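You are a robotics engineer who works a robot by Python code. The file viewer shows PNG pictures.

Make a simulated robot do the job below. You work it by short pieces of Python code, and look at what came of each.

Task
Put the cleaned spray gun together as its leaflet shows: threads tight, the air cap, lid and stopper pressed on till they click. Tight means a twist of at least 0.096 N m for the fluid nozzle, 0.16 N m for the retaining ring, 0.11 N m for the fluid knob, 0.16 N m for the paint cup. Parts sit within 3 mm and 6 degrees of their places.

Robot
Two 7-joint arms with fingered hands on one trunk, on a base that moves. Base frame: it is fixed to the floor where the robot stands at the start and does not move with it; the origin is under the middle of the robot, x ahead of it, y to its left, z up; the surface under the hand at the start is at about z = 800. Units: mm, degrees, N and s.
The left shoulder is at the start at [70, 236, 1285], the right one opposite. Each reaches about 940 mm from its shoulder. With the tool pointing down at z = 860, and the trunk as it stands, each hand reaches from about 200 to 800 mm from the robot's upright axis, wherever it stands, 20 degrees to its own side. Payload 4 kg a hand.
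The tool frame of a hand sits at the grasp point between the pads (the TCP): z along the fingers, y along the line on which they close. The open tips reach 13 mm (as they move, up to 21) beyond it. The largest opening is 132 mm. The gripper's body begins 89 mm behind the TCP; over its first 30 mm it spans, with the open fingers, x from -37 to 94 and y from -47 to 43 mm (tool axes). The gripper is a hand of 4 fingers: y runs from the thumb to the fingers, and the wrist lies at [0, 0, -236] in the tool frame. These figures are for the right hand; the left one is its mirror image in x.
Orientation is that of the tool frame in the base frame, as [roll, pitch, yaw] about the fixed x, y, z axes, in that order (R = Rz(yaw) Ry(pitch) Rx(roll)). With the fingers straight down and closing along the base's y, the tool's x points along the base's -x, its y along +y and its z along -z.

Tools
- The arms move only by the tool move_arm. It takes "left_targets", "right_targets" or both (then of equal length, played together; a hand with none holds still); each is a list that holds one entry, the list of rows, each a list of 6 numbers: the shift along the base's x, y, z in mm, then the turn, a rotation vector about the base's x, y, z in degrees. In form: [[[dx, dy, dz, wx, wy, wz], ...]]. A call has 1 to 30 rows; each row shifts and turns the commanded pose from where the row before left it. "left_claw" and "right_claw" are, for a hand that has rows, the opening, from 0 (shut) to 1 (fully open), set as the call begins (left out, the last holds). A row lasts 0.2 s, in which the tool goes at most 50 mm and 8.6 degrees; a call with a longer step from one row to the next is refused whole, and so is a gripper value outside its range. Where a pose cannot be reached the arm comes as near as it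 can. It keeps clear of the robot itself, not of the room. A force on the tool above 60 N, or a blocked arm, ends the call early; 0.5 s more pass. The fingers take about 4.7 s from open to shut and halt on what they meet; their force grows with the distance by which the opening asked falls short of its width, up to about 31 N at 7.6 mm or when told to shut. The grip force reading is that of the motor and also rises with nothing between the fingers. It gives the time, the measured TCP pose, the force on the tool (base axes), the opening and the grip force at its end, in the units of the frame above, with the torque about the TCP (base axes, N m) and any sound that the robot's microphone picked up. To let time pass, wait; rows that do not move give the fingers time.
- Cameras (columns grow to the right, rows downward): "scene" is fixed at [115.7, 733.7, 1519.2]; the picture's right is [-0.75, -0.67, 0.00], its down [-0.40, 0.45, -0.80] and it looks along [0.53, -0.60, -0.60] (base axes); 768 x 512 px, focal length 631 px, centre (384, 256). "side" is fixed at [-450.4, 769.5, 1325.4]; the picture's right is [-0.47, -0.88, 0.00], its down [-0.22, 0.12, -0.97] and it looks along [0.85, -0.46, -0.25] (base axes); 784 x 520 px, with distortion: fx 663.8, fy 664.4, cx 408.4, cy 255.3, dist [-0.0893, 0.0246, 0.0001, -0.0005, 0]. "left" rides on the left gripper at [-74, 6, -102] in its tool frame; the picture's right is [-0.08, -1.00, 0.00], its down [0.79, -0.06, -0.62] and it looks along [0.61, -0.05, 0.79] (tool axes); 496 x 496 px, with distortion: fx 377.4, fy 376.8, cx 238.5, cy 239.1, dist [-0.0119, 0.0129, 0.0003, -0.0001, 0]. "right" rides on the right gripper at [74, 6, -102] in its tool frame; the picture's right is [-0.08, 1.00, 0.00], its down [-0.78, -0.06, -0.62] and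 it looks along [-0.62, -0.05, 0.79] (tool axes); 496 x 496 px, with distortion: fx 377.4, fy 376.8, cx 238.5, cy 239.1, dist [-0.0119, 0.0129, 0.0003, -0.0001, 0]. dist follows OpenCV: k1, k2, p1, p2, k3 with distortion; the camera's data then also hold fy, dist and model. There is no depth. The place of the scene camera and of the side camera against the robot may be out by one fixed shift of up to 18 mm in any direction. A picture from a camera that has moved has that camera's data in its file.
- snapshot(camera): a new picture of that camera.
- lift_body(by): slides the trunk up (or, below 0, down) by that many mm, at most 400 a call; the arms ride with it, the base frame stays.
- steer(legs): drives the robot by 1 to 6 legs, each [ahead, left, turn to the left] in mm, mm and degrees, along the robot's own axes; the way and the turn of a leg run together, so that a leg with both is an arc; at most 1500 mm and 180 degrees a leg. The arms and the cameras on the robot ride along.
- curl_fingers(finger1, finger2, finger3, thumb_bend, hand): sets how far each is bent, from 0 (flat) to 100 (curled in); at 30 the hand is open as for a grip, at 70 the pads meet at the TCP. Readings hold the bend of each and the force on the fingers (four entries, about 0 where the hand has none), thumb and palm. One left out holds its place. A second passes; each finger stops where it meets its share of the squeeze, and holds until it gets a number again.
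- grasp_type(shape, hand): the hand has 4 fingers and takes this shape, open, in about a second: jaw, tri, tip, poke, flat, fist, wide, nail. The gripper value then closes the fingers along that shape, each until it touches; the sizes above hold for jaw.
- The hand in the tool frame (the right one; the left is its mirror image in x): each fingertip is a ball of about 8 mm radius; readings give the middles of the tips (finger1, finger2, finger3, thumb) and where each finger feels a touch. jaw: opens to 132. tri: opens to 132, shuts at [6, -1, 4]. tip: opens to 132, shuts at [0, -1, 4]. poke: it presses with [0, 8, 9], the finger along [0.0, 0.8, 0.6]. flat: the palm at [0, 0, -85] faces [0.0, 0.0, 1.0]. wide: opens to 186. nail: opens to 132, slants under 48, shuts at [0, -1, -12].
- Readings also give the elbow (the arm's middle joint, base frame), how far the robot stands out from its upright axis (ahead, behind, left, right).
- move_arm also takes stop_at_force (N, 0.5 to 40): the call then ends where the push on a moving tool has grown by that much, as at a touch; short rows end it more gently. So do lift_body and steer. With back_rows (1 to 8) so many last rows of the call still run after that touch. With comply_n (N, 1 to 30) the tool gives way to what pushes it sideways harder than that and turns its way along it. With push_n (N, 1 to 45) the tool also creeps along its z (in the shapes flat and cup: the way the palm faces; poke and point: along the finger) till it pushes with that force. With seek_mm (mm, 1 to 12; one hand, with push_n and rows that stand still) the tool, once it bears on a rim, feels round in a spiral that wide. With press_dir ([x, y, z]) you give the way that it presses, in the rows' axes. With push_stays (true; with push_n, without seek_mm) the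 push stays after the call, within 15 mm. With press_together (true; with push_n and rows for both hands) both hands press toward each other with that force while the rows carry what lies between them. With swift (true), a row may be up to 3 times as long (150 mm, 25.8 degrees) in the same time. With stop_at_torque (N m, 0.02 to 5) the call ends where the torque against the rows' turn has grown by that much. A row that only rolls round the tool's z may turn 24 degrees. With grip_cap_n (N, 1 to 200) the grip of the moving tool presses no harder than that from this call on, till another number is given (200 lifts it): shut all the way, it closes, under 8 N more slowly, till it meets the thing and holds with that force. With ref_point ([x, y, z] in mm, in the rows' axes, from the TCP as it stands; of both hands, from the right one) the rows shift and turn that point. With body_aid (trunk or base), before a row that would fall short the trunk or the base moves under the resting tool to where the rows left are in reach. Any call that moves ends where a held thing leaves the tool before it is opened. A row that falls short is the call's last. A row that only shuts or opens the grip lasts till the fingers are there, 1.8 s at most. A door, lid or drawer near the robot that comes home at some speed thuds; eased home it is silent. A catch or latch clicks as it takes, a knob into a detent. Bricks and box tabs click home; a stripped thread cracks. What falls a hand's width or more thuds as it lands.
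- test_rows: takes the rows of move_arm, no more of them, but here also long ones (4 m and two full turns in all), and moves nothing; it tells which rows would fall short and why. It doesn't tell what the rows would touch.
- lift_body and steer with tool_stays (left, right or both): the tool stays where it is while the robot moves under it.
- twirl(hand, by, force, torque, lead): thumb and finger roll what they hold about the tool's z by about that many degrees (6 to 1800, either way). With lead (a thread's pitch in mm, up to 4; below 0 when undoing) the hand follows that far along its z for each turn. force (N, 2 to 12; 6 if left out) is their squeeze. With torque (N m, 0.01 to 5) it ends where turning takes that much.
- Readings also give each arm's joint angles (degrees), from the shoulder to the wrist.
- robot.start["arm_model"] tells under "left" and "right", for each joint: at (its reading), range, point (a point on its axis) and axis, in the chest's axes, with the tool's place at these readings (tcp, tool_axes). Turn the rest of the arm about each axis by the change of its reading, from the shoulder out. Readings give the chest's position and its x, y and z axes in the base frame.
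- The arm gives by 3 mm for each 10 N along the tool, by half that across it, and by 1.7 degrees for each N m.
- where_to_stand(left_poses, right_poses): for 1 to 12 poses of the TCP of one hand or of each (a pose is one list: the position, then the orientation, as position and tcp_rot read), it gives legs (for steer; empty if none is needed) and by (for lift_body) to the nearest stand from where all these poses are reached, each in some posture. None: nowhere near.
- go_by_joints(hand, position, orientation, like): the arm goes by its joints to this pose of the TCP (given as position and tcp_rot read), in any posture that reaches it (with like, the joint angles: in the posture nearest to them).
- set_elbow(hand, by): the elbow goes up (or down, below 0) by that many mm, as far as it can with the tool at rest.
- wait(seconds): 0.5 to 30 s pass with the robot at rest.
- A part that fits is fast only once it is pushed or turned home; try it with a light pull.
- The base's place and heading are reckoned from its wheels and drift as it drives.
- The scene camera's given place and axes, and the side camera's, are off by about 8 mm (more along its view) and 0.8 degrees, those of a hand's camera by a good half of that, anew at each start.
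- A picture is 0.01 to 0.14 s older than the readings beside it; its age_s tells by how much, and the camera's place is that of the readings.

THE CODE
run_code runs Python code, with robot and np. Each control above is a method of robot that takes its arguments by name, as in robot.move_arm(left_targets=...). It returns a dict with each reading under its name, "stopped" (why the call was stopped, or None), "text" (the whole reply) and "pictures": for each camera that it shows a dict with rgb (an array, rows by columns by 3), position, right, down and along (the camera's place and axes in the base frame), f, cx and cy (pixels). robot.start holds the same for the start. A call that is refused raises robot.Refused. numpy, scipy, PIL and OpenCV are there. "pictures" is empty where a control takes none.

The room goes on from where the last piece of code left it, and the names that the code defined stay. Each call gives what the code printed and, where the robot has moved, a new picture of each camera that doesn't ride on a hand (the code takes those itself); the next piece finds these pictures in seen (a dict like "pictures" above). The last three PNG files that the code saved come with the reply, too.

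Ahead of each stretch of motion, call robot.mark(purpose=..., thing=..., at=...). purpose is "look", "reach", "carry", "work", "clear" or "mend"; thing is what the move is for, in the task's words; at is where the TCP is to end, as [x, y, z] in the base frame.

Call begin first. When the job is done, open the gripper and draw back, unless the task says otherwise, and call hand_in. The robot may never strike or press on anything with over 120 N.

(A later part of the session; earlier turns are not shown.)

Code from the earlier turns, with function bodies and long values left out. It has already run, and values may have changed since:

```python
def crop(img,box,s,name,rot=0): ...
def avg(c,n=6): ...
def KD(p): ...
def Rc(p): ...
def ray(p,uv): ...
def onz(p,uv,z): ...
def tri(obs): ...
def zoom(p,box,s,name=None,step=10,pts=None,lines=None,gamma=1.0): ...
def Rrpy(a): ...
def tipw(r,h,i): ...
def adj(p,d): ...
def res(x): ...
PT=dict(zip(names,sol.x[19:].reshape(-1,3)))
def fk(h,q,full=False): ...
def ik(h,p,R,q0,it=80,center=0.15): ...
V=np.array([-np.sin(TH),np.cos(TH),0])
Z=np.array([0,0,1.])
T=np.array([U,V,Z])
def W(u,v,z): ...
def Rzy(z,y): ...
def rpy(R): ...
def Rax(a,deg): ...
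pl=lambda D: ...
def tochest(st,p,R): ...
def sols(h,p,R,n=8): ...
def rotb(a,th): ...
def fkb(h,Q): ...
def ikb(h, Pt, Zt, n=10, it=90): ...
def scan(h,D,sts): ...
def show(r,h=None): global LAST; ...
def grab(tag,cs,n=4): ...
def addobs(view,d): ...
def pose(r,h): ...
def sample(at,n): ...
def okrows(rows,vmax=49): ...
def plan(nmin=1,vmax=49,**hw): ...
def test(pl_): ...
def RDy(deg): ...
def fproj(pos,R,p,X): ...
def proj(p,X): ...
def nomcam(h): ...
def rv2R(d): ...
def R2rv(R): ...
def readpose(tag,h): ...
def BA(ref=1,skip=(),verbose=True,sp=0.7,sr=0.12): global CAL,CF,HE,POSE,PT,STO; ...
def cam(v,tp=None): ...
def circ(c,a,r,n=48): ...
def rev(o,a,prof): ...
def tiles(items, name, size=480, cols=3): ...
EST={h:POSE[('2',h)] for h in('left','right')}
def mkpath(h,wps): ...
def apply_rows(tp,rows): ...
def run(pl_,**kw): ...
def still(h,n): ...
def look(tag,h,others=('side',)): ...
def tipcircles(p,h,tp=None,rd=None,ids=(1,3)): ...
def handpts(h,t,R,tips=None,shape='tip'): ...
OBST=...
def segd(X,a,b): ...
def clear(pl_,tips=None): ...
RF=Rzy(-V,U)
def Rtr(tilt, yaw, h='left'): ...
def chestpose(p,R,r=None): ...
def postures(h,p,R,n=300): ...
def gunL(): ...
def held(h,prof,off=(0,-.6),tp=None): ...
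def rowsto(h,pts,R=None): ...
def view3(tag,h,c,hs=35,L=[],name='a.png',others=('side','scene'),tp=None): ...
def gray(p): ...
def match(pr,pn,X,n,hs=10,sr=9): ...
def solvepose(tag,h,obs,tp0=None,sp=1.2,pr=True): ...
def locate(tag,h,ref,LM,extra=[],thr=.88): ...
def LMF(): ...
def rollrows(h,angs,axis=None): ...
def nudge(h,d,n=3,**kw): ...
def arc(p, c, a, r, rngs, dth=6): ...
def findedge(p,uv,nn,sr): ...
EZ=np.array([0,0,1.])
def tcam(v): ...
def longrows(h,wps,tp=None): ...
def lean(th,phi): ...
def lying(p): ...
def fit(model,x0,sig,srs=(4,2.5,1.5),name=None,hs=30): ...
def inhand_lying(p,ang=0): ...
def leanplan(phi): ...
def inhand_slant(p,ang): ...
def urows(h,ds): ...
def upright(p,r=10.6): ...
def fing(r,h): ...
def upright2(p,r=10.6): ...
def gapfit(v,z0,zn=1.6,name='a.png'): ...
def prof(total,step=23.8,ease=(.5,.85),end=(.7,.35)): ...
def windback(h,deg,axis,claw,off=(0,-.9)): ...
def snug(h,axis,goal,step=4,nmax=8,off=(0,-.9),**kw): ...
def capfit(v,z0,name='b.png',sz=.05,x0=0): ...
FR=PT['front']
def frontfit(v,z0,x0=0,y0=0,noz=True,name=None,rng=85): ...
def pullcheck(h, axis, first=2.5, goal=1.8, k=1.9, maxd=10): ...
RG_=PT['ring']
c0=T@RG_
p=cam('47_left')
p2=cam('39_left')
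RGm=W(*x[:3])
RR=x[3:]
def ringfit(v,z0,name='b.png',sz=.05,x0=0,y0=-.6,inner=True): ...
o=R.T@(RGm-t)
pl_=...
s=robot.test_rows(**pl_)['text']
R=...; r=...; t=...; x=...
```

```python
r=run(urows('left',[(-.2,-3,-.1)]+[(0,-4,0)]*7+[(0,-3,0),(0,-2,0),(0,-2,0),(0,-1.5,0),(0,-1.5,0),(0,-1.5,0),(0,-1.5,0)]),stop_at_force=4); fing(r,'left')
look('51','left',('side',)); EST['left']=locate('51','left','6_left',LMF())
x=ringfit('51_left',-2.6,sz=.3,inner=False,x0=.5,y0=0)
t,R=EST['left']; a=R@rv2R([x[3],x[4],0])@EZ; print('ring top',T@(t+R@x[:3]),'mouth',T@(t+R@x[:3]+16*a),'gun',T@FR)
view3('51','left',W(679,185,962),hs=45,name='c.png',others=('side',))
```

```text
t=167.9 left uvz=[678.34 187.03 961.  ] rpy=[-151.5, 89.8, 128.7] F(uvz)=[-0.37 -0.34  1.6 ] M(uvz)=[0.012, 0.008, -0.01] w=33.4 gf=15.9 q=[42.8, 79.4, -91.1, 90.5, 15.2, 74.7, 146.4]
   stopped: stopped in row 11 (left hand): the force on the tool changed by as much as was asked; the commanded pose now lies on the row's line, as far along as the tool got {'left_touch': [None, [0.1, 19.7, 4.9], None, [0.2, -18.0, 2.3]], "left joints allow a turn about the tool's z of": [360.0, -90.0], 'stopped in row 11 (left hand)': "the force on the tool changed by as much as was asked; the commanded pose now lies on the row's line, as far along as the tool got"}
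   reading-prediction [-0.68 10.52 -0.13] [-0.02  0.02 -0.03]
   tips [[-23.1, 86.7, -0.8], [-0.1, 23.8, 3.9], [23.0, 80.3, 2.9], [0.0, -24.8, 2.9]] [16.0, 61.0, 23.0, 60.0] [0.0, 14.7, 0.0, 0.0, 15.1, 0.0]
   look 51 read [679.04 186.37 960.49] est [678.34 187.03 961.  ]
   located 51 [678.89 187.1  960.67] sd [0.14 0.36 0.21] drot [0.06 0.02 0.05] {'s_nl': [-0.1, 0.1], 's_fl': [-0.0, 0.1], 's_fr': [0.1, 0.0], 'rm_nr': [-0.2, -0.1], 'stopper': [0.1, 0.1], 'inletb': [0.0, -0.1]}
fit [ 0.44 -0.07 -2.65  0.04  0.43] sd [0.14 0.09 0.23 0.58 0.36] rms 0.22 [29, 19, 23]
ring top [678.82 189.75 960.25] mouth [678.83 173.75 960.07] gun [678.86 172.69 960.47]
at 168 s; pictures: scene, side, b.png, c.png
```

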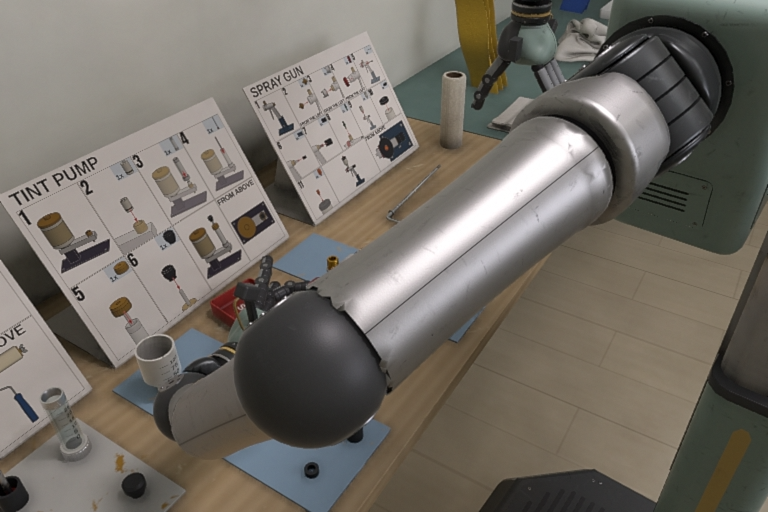

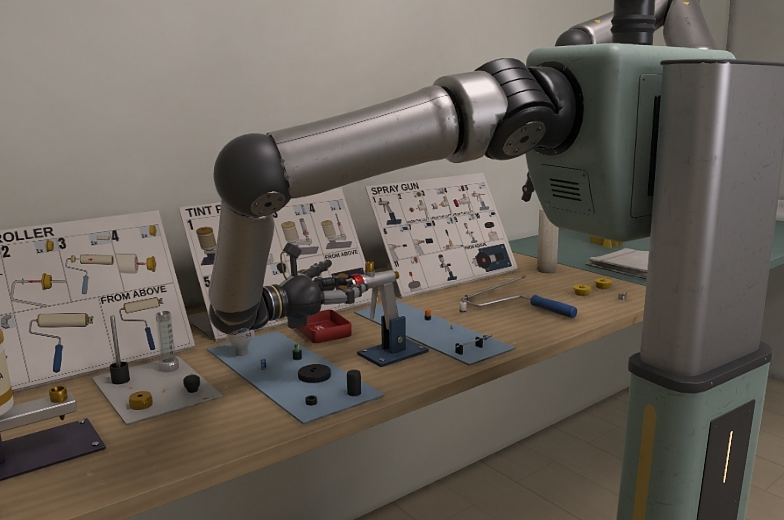

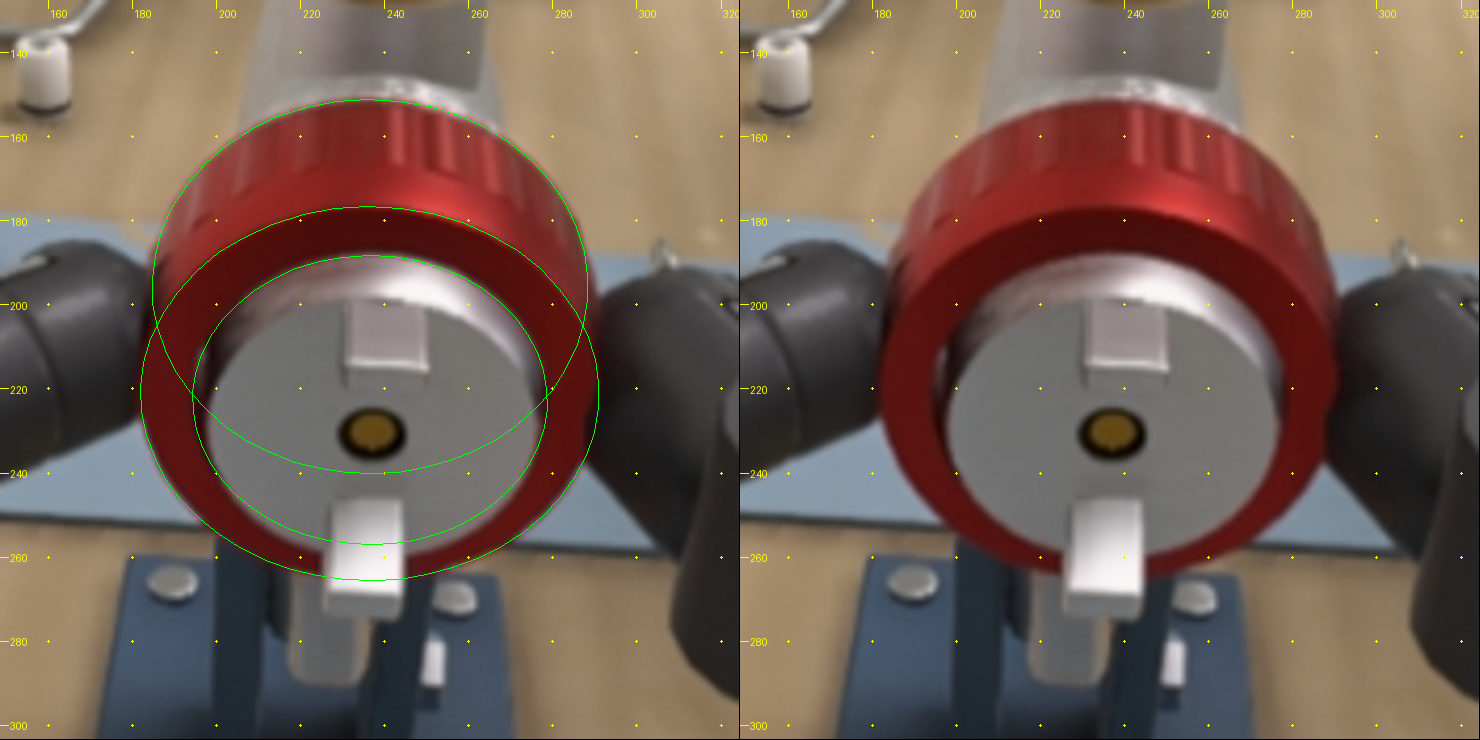

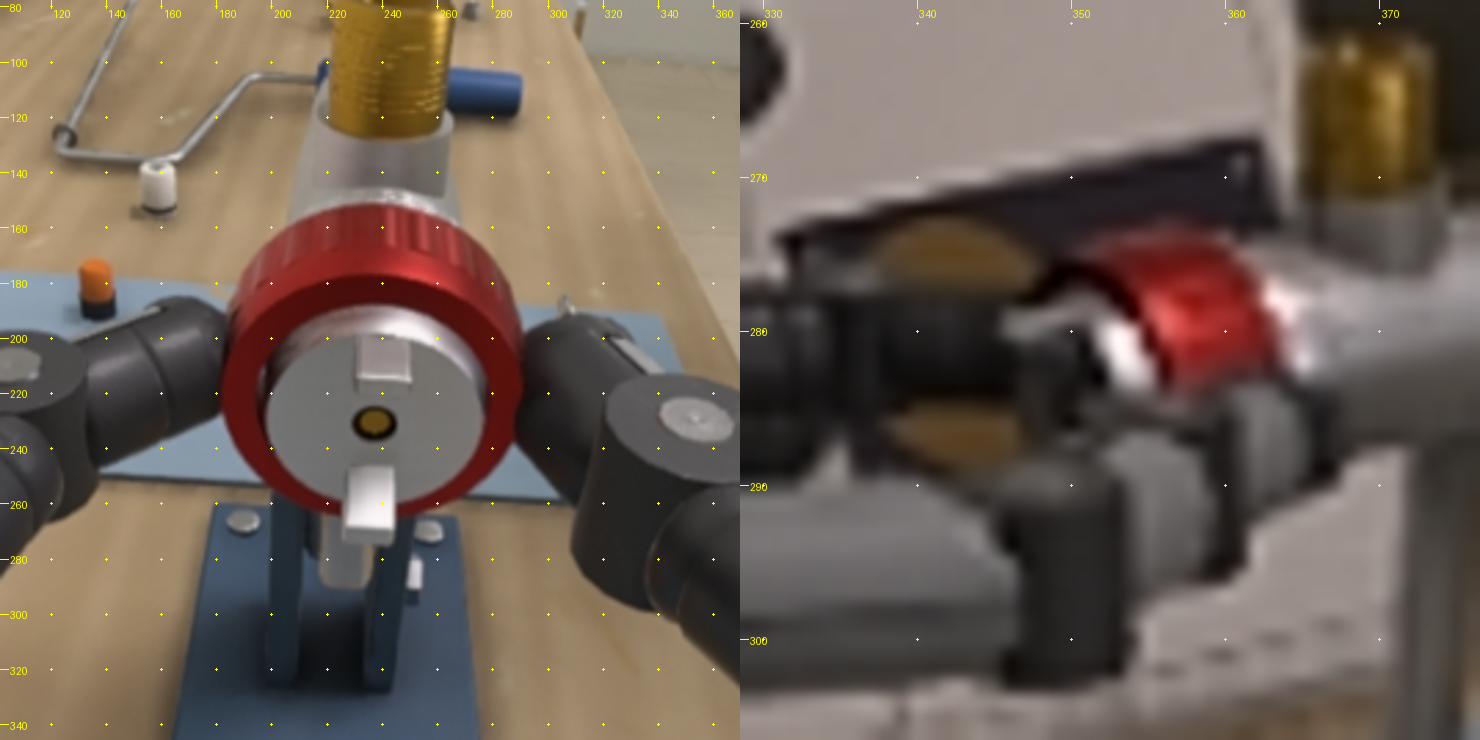

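```python
robot.mark(purpose='work',thing='retaining ring',at=list(W(679,178,960.8)))
r=nudge('left',(0,0,.3),n=5,push_n=4); fing(r,'left')
look('52','left',('side',)); EST['left']=locate('52','left','6_left',LMF())
def ringgap(v,z0,g0,name='b.png'):
    p=tcam(v)
    def m(x):
        o=np.array(x[:3]); c=o+np.array([0,x[3],-x[4]])
        return [(p,o,EZ,RR[1],[(-50,50)]),(p,o+16*EZ,EZ,RR[2],[(-55,55)]),(p,o,EZ,RR[0],[(-70,70)]),(p,c,EZ,12.5,[(20,155),(205,340)]),(p,c,EZ,2.6,[(0,354)])]
    x=fit(m,[.4,-.1,z0,0,g0],[2,2,.05,2,3],srs=(6,4,2.5,1.5),name=name,hs=32); print('   cap face stands out of ring by',x[4].round(2),'dy',x[3].round(2)); return x
g0=193.2-((T@EST['left'][0])[1]+2.65); x=ringgap('52_left',-2.65,g0,'a.png')
```

```text
t=169.6 left uvz=[678.54 181.92 959.3 ] rpy=[170.6, 89.9, 91.0] F(uvz)=[-0.28  2.39  3.7 ] M(uvz)=[-0.053, -0.011, 0.0] w=33.4 gf=15.7 q=[43.1, 79.2, -91.4, 91.2, 14.6, 73.9, 145.8]
   stopped: None {'left_mean force': [-0.56, 1.38, 2.03], 'left_touch': [None, [0.0, 18.9, 4.5], None, [0.1, -18.0, 2.9]], 'right_mean force': [0.0, 0.11, 0.01], "left joints allow a turn about the tool's z of": [350.0, -80.0]}
   reading-prediction [-0.36 -5.19 -1.67] [-0.11 -0.13  0.12]
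   meanF uvz [-0.31  1.46  2.03]
   tips [[-23.1, 86.7, -0.8], [-0.1, 23.8, 3.9], [23.0, 80.3, 2.9], [0.0, -24.8, 2.9]] [16.0, 61.0, 23.0, 60.0] [0.1, 15.1, 0.0, 0.0, 15.2, 0.0]
   look 52 read [678.24 181.59 959.31] est [678.54 181.92 959.3 ]
   located 52 [678.65 181.95 960.43] sd [0.14 0.37 0.22] drot [ 0.07  0.02 -0.07] {'s_nl': [-0.2, 0.1], 's_fl': [-0.5, 0.1], 's_fr': [0.3, -0.2], 'rm_nr': [-0.0, -0.3], 'stopper': [0.2, 0.6], 'inletb': [0.1, -0.1]}
fit [ 0.95 -0.16 -2.65  0.01  7.58] sd [0.08 0.11 0.05 0.13 0.13] rms 0.28 [17, 2, 24, 40, 60]
   cap face stands out of ring by 7.58 dy 0.01
at 170 s; pictures: scene, side, a.png
```

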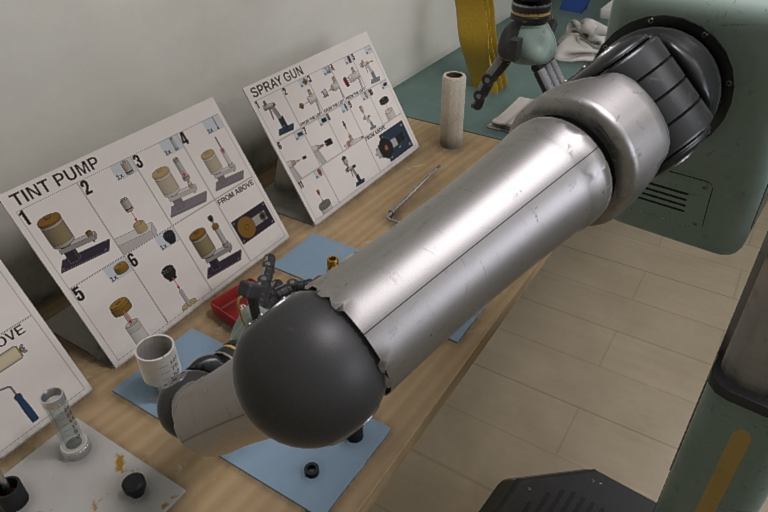

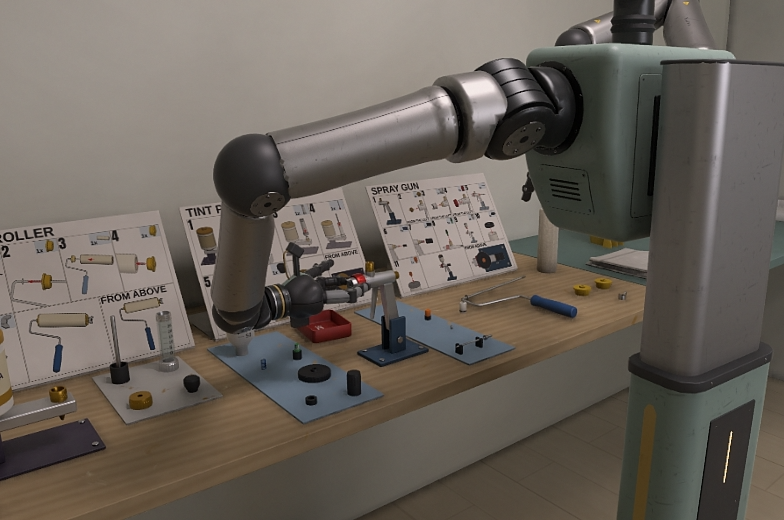

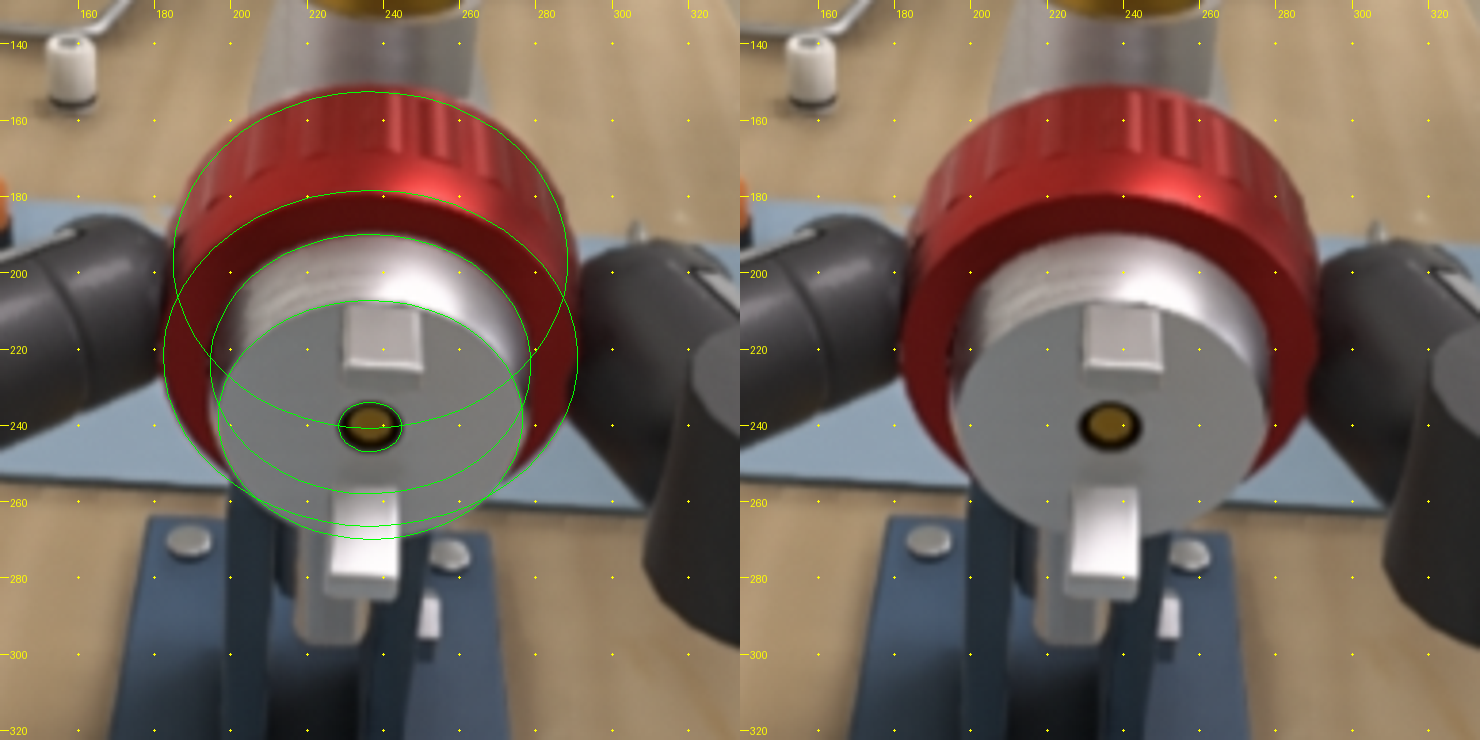

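```python
rows=rollrows('left',[6,14]+[20]*15+[14,6,0,0],-V); rows['left_targets'][0][0][2]=.8
r=run(rows,push_n=3,stop_at_torque=0.19,ref_point=list(EST['left'][1]@np.array([.4,-.15,0]))); fing(r,'left')
print(T@np.array(r.get('left_mean force',[0,0,0])))
look('53','left',('side',))
x=ringgap('53_left',-2.65,9,'a.png')
```

```text
t=174.2 left uvz=[679.02 178.38 959.6 ] rpy=[-90.7, 70.1, -170.4] F(uvz)=[-0.23  2.68  1.2 ] M(uvz)=[0.011, 0.059, 0.01] w=33.4 gf=15.6 q=[76.7, 66.8, -148.4, 82.8, 73.2, 64.4, -157.4]
   stopped: None {'left_mean force': [-0.58, 2.42, 1.04], 'left_touch': [None, [0.0, 17.8, 3.1], None, [-0.1, -18.5, 3.8]], 'right_mean force': [-0.45, 0.03, -0.28], "left joints allow a turn about the tool's z of": [10.0, -360.0]}
   reading-prediction [ 0.37 -3.57 -1.63] [-0.02 -0.14  0.03]
   tips [[-23.1, 86.7, -0.8], [-0.8, 23.4, 3.6], [23.0, 80.3, 2.9], [0.0, -24.8, 2.9]] [16.0, 61.0, 23.0, 60.0] [0.0, 14.9, 0.1, 0.1, 15.6, 0.0]
[-0.14  2.48  1.04]
   look 53 read [679.05 179.42 960.28] est [679.02 178.38 959.6 ]
fit [ 0.72 -0.46 -2.65  0.07 10.99] sd [0.07 0.1  0.05 0.11 0.11] rms 0.26 [17, 19, 24, 39, 60]
   cap face stands out of ring by 10.99 dy 0.07
at 174 s; pictures: scene, side, a.png
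```

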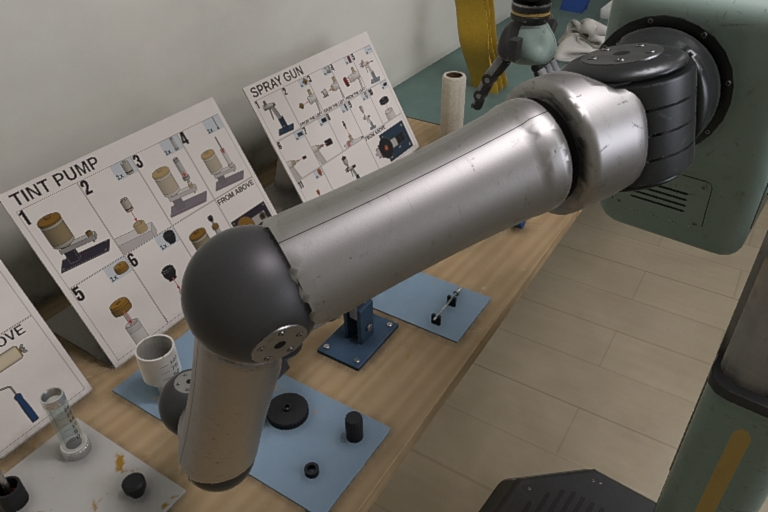

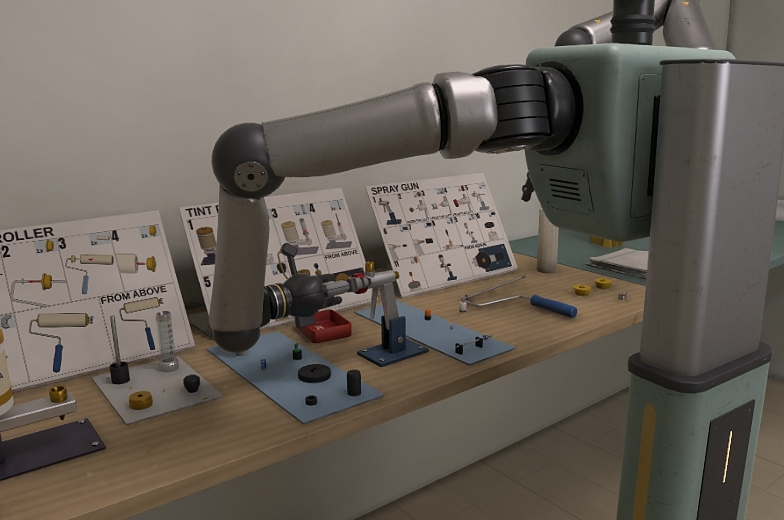

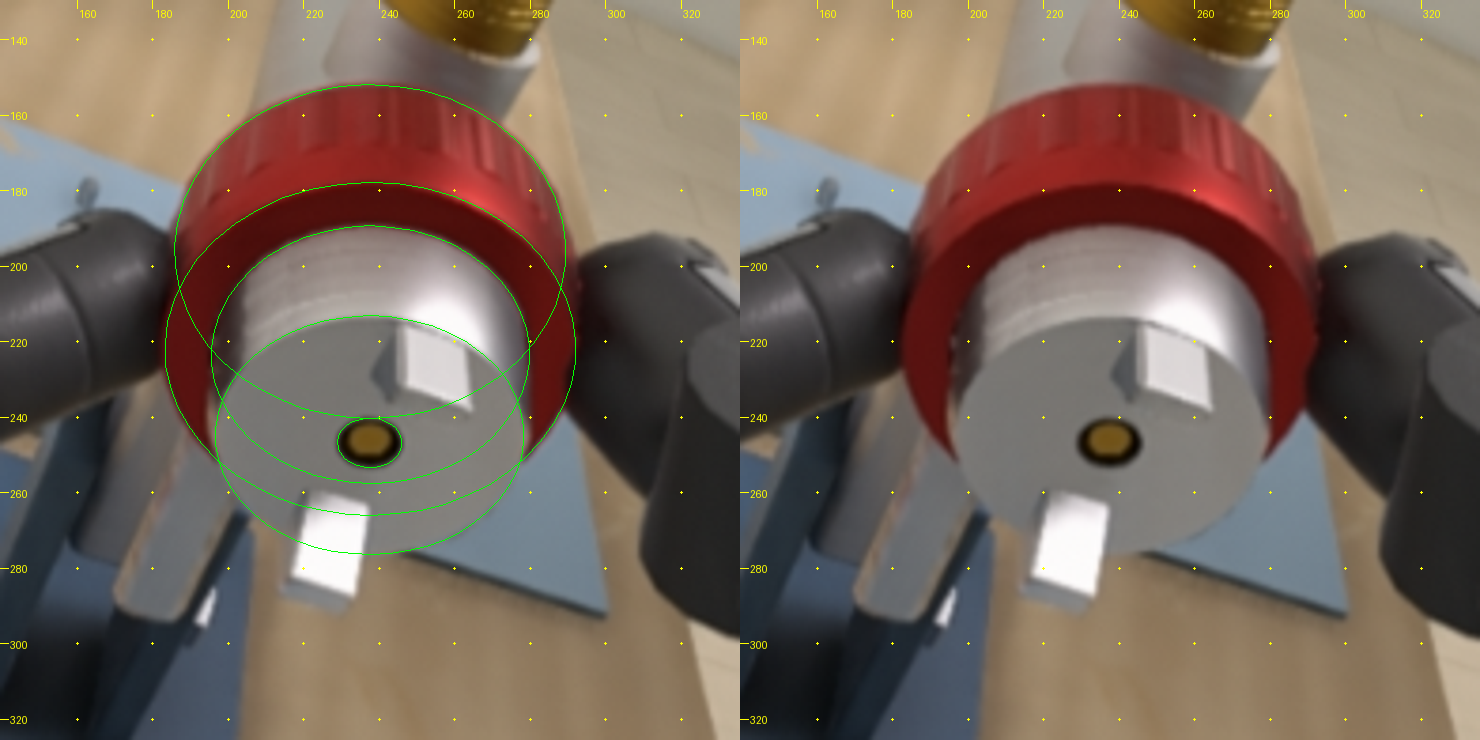

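```python
import inspect
robot.mark(purpose='work',thing='retaining ring',at=list(map(float,EST['left'][0]+2*V)))
print(T@np.array(LAST['left_contact_force']))
r=pullcheck('left',V,first=2.5,goal=1.8,maxd=5)
look('54','left',())
x=ringgap('54_left',-2.65,11)
```

```text
[-0.23  2.68  1.2 ]
t=175.0 left uvz=[679.07 178.67 959.6 ] rpy=[-90.8, 69.8, -170.5] F(uvz)=[-1.4   0.15  1.  ] M(uvz)=[0.025, 0.026, 0.0] w=33.4 gf=16.0 q=[76.3, 66.8, -147.8, 82.6, 73.2, 64.6, -156.8]
   stopped: None {'left_mean force': [-0.98, 0.05, 0.86], 'left_touch': [None, [-0.3, 17.9, 3.9], None, [-0.2, -19.0, 3.3]], 'right_mean force': [-0.19, -0.22, 0.13], "left joints allow a turn about the tool's z of": [10.0, -360.0]}
   reading-prediction [ 0.05 -2.2   0.  ] [ 0.04  0.3  -0.01]
   pull 2.5 mm force 0.22
t=175.9 left uvz=[679.03 180.71 959.9 ] rpy=[-90.8, 69.8, -170.6] F(uvz)=[-0.02 -4.06  1.  ] M(uvz)=[-0.006, 0.021, -0.01] w=33.4 gf=16.2 q=[75.7, 68.1, -145.5, 83.4, 70.0, 65.8, -158.6]
   stopped: None {'left_mean force': [-0.06, -2.71, 1.43], 'left_touch': [None, [-0.6, 17.8, 4.4], None, [0.4, -18.6, 2.5]], 'right_mean force': [-0.14, 0.12, 0.03], "left joints allow a turn about the tool's z of": [20.0, -360.0]}
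   reading-prediction [ 0.01 -1.01  0.3 ] [ 0.02  0.15 -0.1 ]
   pull 3.6 mm force -2.66
   look 54 read [678.22 180.5  959.43] est [679.03 181.62 959.63]
fit [ 0.38 -0.44 -2.65  0.03 10.76] sd [0.07 0.09 0.05 0.11 0.11] rms 0.27 [17, 19, 23, 39, 60]
   cap face stands out of ring by 10.76 dy 0.03
at 176 s; pictures: scene, side, b.png
```

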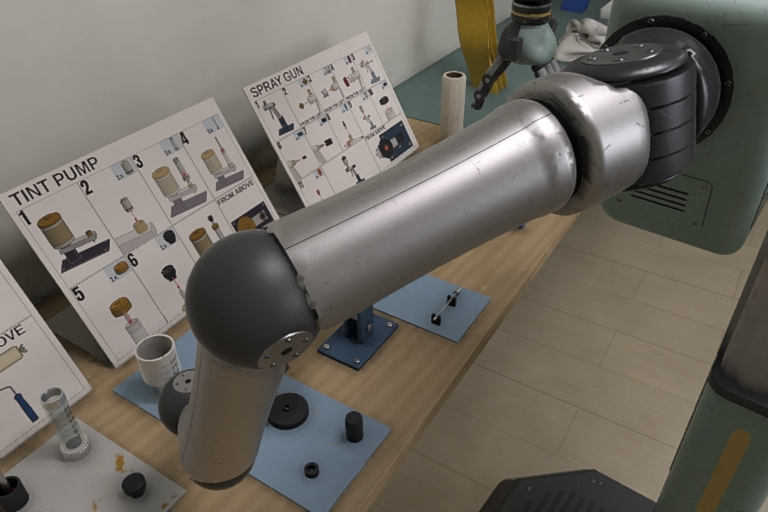

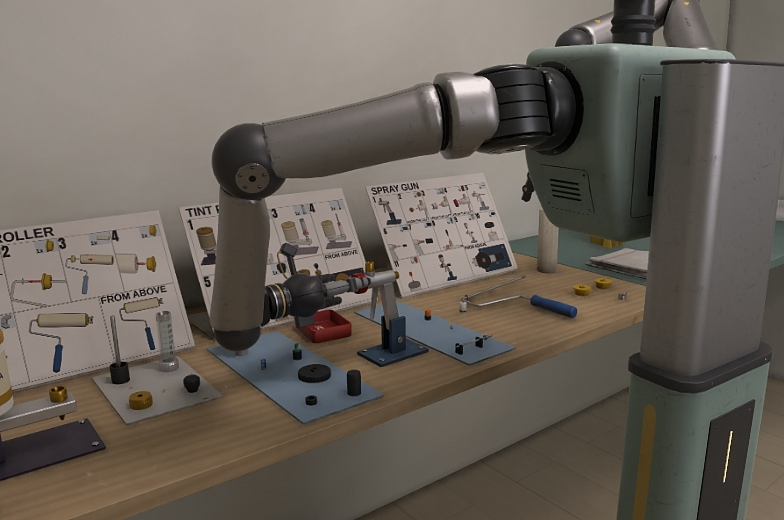

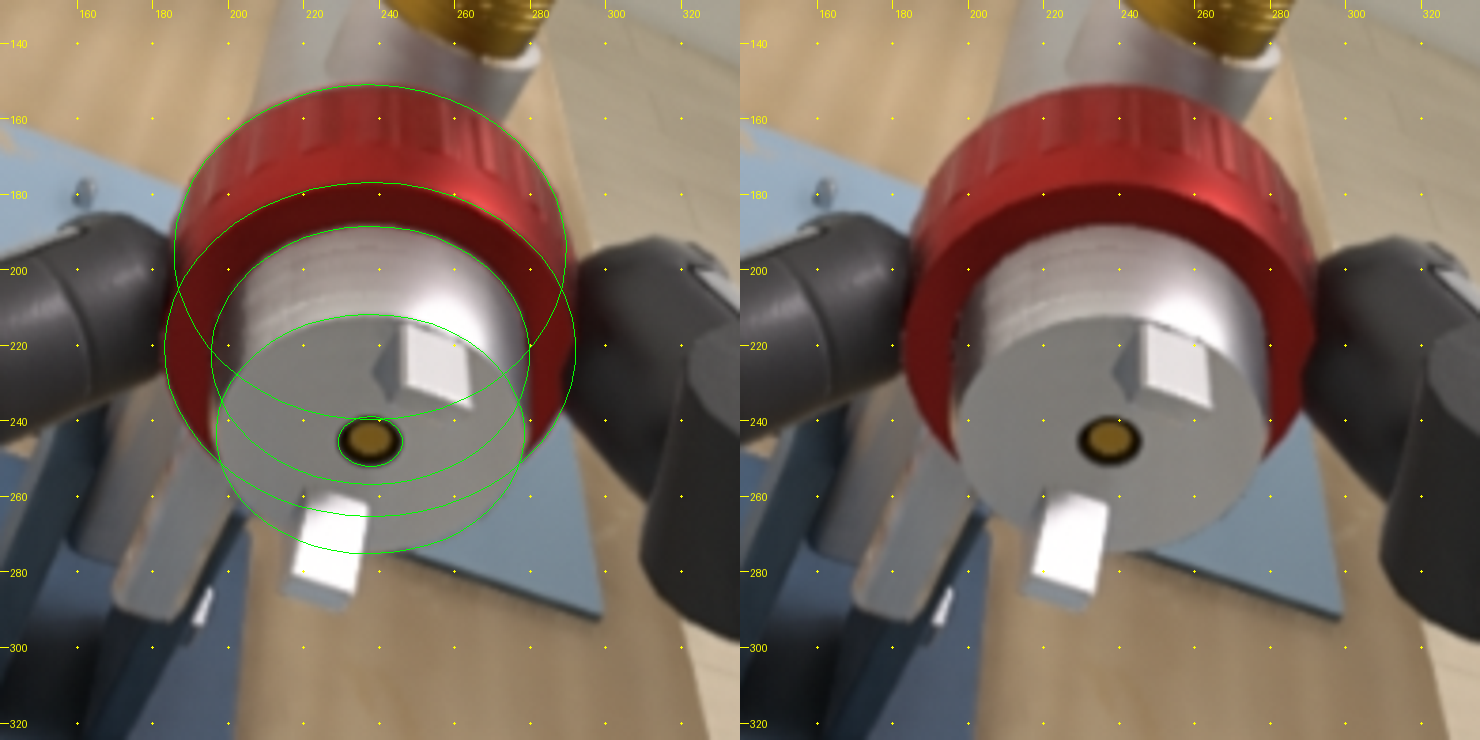

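```python
robot.mark(purpose='work',thing='retaining ring',at=list(map(float,W(679,178,960.3))))
r=run(still('left',3),left_claw=0.36)
assert r['left_gripper_width']>43
pl=rollrows('left',prof(-340),-V)
n=len(pl['left_targets'][0]); d=(W(679.0,178.3,960.3)-EST['left'][0])/n
for w in pl['left_targets'][0]: w[:3]=list(map(float,d))
test(pl)
r=run(pl)
look('55','left',())
x=ringgap('55_left',-2.9,11)
```

```text
t=177.7 left uvz=[679.82 181.69 960.1 ] rpy=[-90.8, 69.8, -170.5] F(uvz)=[0.27 0.36 0.  ] M(uvz)=[-0.007, -0.039, -0.01] w=48.3 gf=0.1 q=[75.3, 68.1, -145.1, 83.2, 70.3, 66.0, -158.3]
   stopped: None {'left_mean force': [-0.06, -0.75, 0.45], 'right_mean force': [0.0, -0.22, 0.05], "left joints allow a turn about the tool's z of": [20.0, -360.0]}
   reading-prediction [0.79 0.07 0.47] [0.01 0.07 0.05]
rows 16 every row is in reach
left fingertips at the last pose, as now bent (base frame): [[731.0, 320.0, 983.0], [667.0, 296.0, 960.0], [734.0, 325.0, 937.0], [604.0, 286.0, 960.0]]
t=181.3 left uvz=[677.94 178.57 961.6 ] rpy=[-118.9, 89.5, 161.2] F(uvz)=[ 0.08 -0.12 -0.3 ] M(uvz)=[-0.012, -0.008, 0.01] w=48.3 gf=0.1 q=[21.0, 78.5, -61.0, 92.1, -8.7, 73.5, 131.2]
   stopped: None {"left joints allow a turn about the tool's z of": [350.0, -80.0]}
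   reading-prediction [-1.06  0.27  1.3 ] [-0.    0.28 -0.22]
   look 55 read [677.61 179.28 960.38] est [678.63 178.39 960.75]
fit [ 1.17  1.21 -2.9   0.06 11.18] sd [0.07 0.09 0.05 0.1  0.11] rms 0.24 [17, 19, 24, 37, 60]
   cap face stands out of ring by 11.18 dy 0.06
at 181 s; pictures: scene, side, b.png
```

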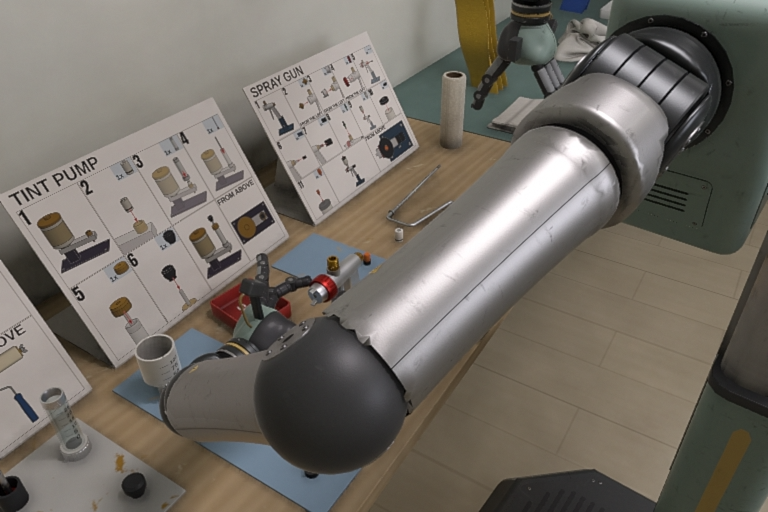

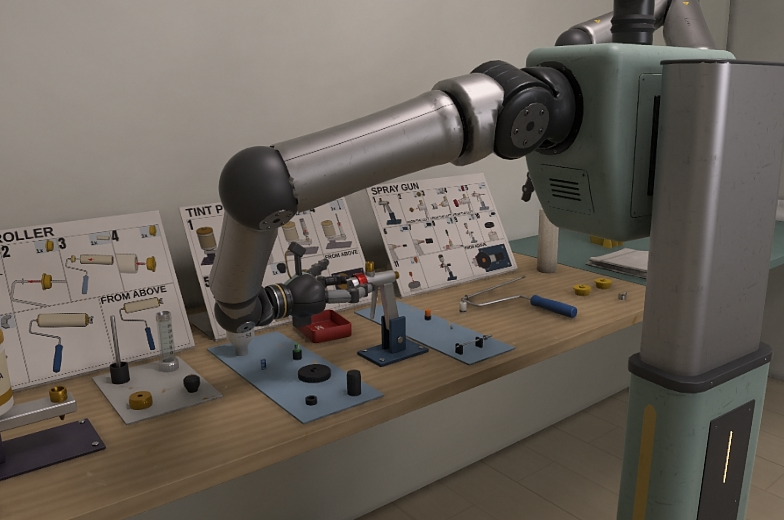

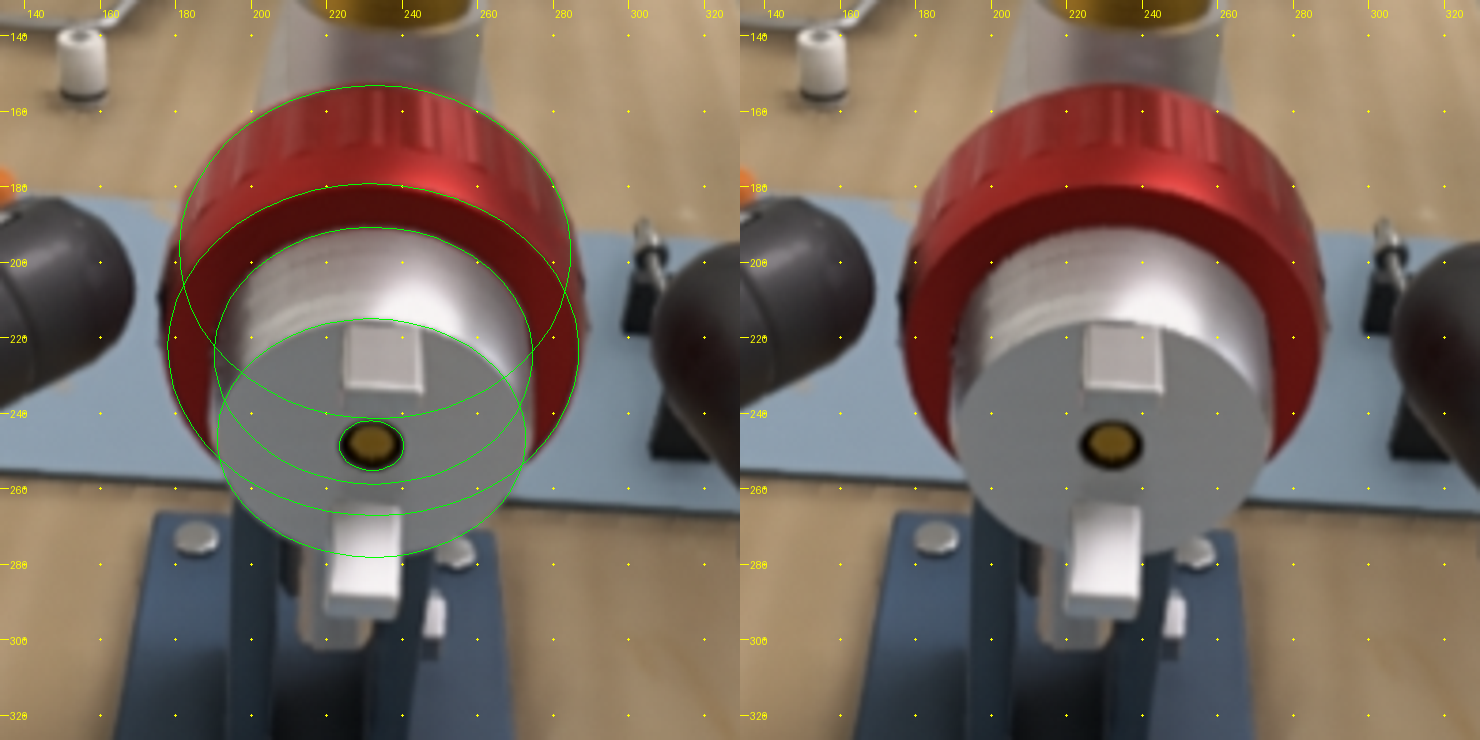

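```python
r=nudge('left',(1.3,-0.5,-0.7),n=4,left_claw=0,grip_cap_n=18)
fing(r,'left')
assert 30<r['left_gripper_width']<36
pl=rollrows('left',prof(338,step=20),-V); test(pl)
r=run(pl,push_n=2,stop_at_torque=0.19)
look('56','left',())
x=ringgap('56_left',-3.2,12.5)
```

```text
t=182.9 left uvz=[677.84 177.47 959.7 ] rpy=[-170.9, 89.7, 109.3] F(uvz)=[ 0.3  -1.17 -0.5 ] M(uvz)=[0.017, -0.074, 0.02] w=33.9 gf=18.5 q=[21.4, 78.2, -61.2, 91.9, -8.9, 73.5, 130.7]
   stopped: None {'left_mean force': [0.33, 0.01, -0.01], 'left_touch': [None, [1.4, 18.5, 3.9], None, [-1.2, -17.7, 3.3]], 'right_mean force': [-0.29, -0.03, -0.06], "left joints allow a turn about the tool's z of": [350.0, -80.0]}
   reading-prediction [-2.09 -0.42 -0.35] [ 0.05 -0.25 -0.01]
   meanF uvz [ 0.33 -0.05 -0.01]
   tips [[-23.3, 92.6, -3.9], [-0.1, 25.1, 3.6], [23.0, 95.3, -6.0], [0.4, -24.4, 2.5]] [10.0, 61.0, 9.0, 60.0] [0.0, 16.4, 0.1, 0.0, 15.9, 0.1]
rows 19 every row is in reach
left fingertips at the last pose, as now bent (base frame): [[730.0, 316.0, 946.0], [660.0, 295.0, 950.0], [714.0, 315.0, 902.0], [615.0, 288.0, 969.0]]
t=187.2 left uvz=[678.68 174.78 959.2 ] rpy=[-90.8, 68.1, -170.5] F(uvz)=[-0.58  2.44  0.3 ] M(uvz)=[0.012, 0.008, -0.01] w=33.5 gf=17.8 q=[68.5, 75.0, -127.8, 89.3, 43.6, 70.5, -174.1]
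   stopped: None {'left_touch': [None, [0.9, 19.7, 4.1], None, [-0.9, -17.2, 2.9]], "left joints allow a turn about the tool's z of": [10.0, -360.0]}
   reading-prediction [-1.04 -3.07 -0.82] [ 0.05 -0.28  0.14]
   look 56 read [678.09 174.7  960.48] est [678.68 174.78 959.2 ]
fit [ 1.03 -0.37 -3.21  0.09 12.72] sd [0.08 0.11 0.05 0.12 0.11] rms 0.32 [17, 19, 24, 38, 60]
   cap face stands out of ring by 12.72 dy 0.09
at 187 s; pictures: scene, side, b.png
```

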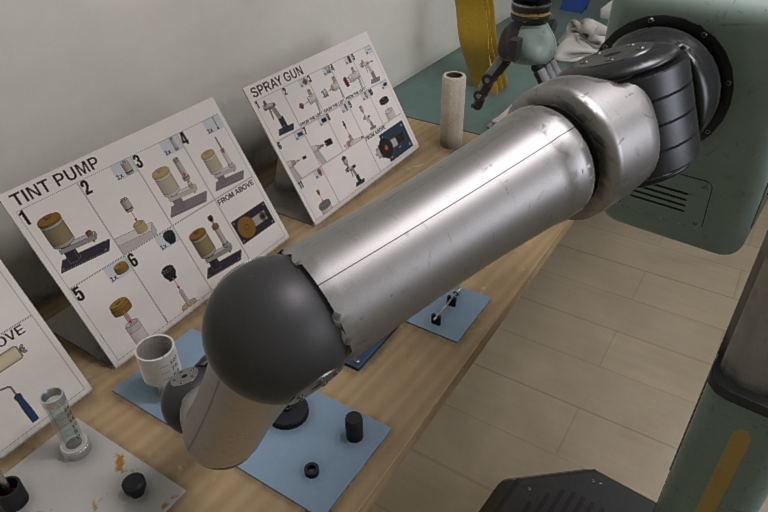

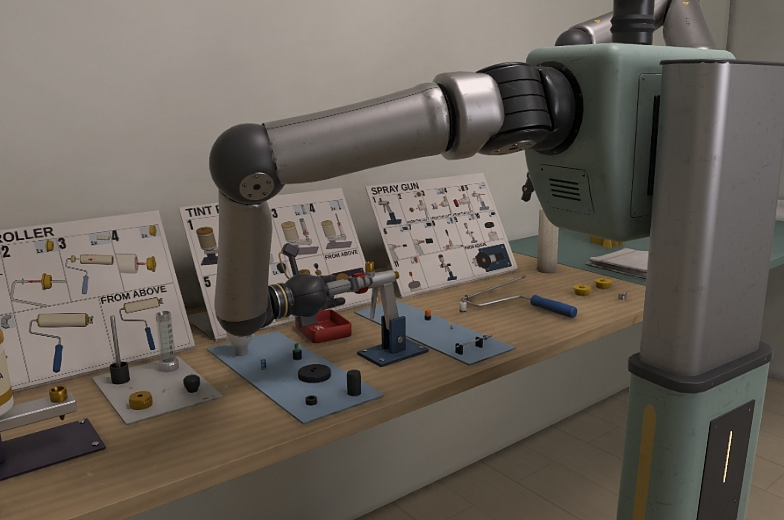

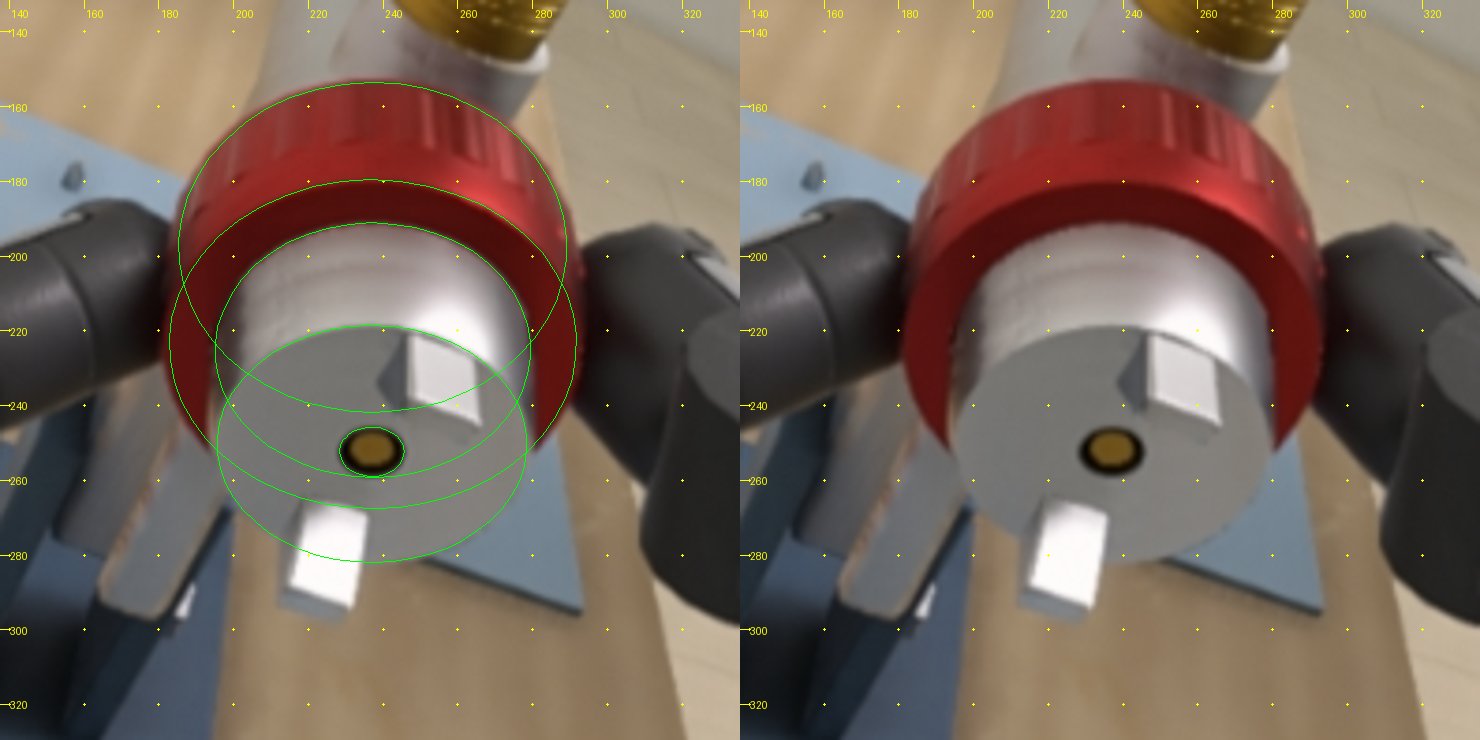

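```python
def windback(h,ang,axis,to,claw,wmin):
    r=run(still(h,3),**{h+'_claw':claw})
    assert r[h+'_gripper_width']>wmin
    pl=rollrows(h,prof(-ang),axis); rows=pl[h+'_targets'][0]; d=(to-EST[h][0])/len(rows)
    for w in rows: w[:3]=list(map(float,d))
    tx=robot.test_rows(**pl)['text']; print(tx[:200]); assert tx.startswith('every row')
    return run(pl)
robot.mark(purpose='work',thing='retaining ring',at=list(map(float,W(679,176,960.3))))
r=windback('left',338,-V,W(679.3,176.8,959.2),0.36,43)
look('57','left',())
x=ringgap('57_left',-2.9,12.7)
```

```text
t=189.1 left uvz=[679.25 174.57 959.3 ] rpy=[-90.8, 67.9, -170.5] F(uvz)=[0.55 0.81 0.1 ] M(uvz)=[0.017, 0.038, -0.02] w=49.2 gf=0.1 q=[68.2, 74.9, -127.6, 89.2, 43.6, 70.5, -173.9]
   stopped: None {'left_mean force': [-0.28, 0.77, 0.33], 'right_mean force': [-0.19, 0.03, 0.14], "left joints allow a turn about the tool's z of": [10.0, -360.0]}
   reading-prediction [ 0.57 -0.2   0.1 ] [ 0.   0.2 -0. ]
every row is in reach
left fingertips at the last pose, as now bent (base frame): [[733.0, 321.0, 983.0], [669.0, 295.0, 960.0], [731.0, 320.0, 937.0], [605.0, 286.0, 960.0]]
t=192.7 left uvz=[677.89 177.76 960.4 ] rpy=[-111.6, 89.8, 168.7] F(uvz)=[0.97 0.33 0.5 ] M(uvz)=[-0.011, 0.053, -0.02] w=49.2 gf=0.1 q=[15.3, 77.1, -52.1, 91.7, -16.8, 73.2, 125.9]
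   stopped: None {"left joints allow a turn about the tool's z of": [350.0, -80.0]}
   reading-prediction [-1.41  0.96  1.2 ] [-0.19  0.19 -0.05]
   look 57 read [678.43 177.39 959.71] est [678.81 177.14 959.62]
fit [ 0.71 -0.49 -2.9   0.07 12.26] sd [0.07 0.09 0.05 0.1  0.1 ] rms 0.23 [17, 19, 24, 39, 60]
   cap face stands out of ring by 12.26 dy 0.07
at 193 s; pictures: scene, side, b.png
```

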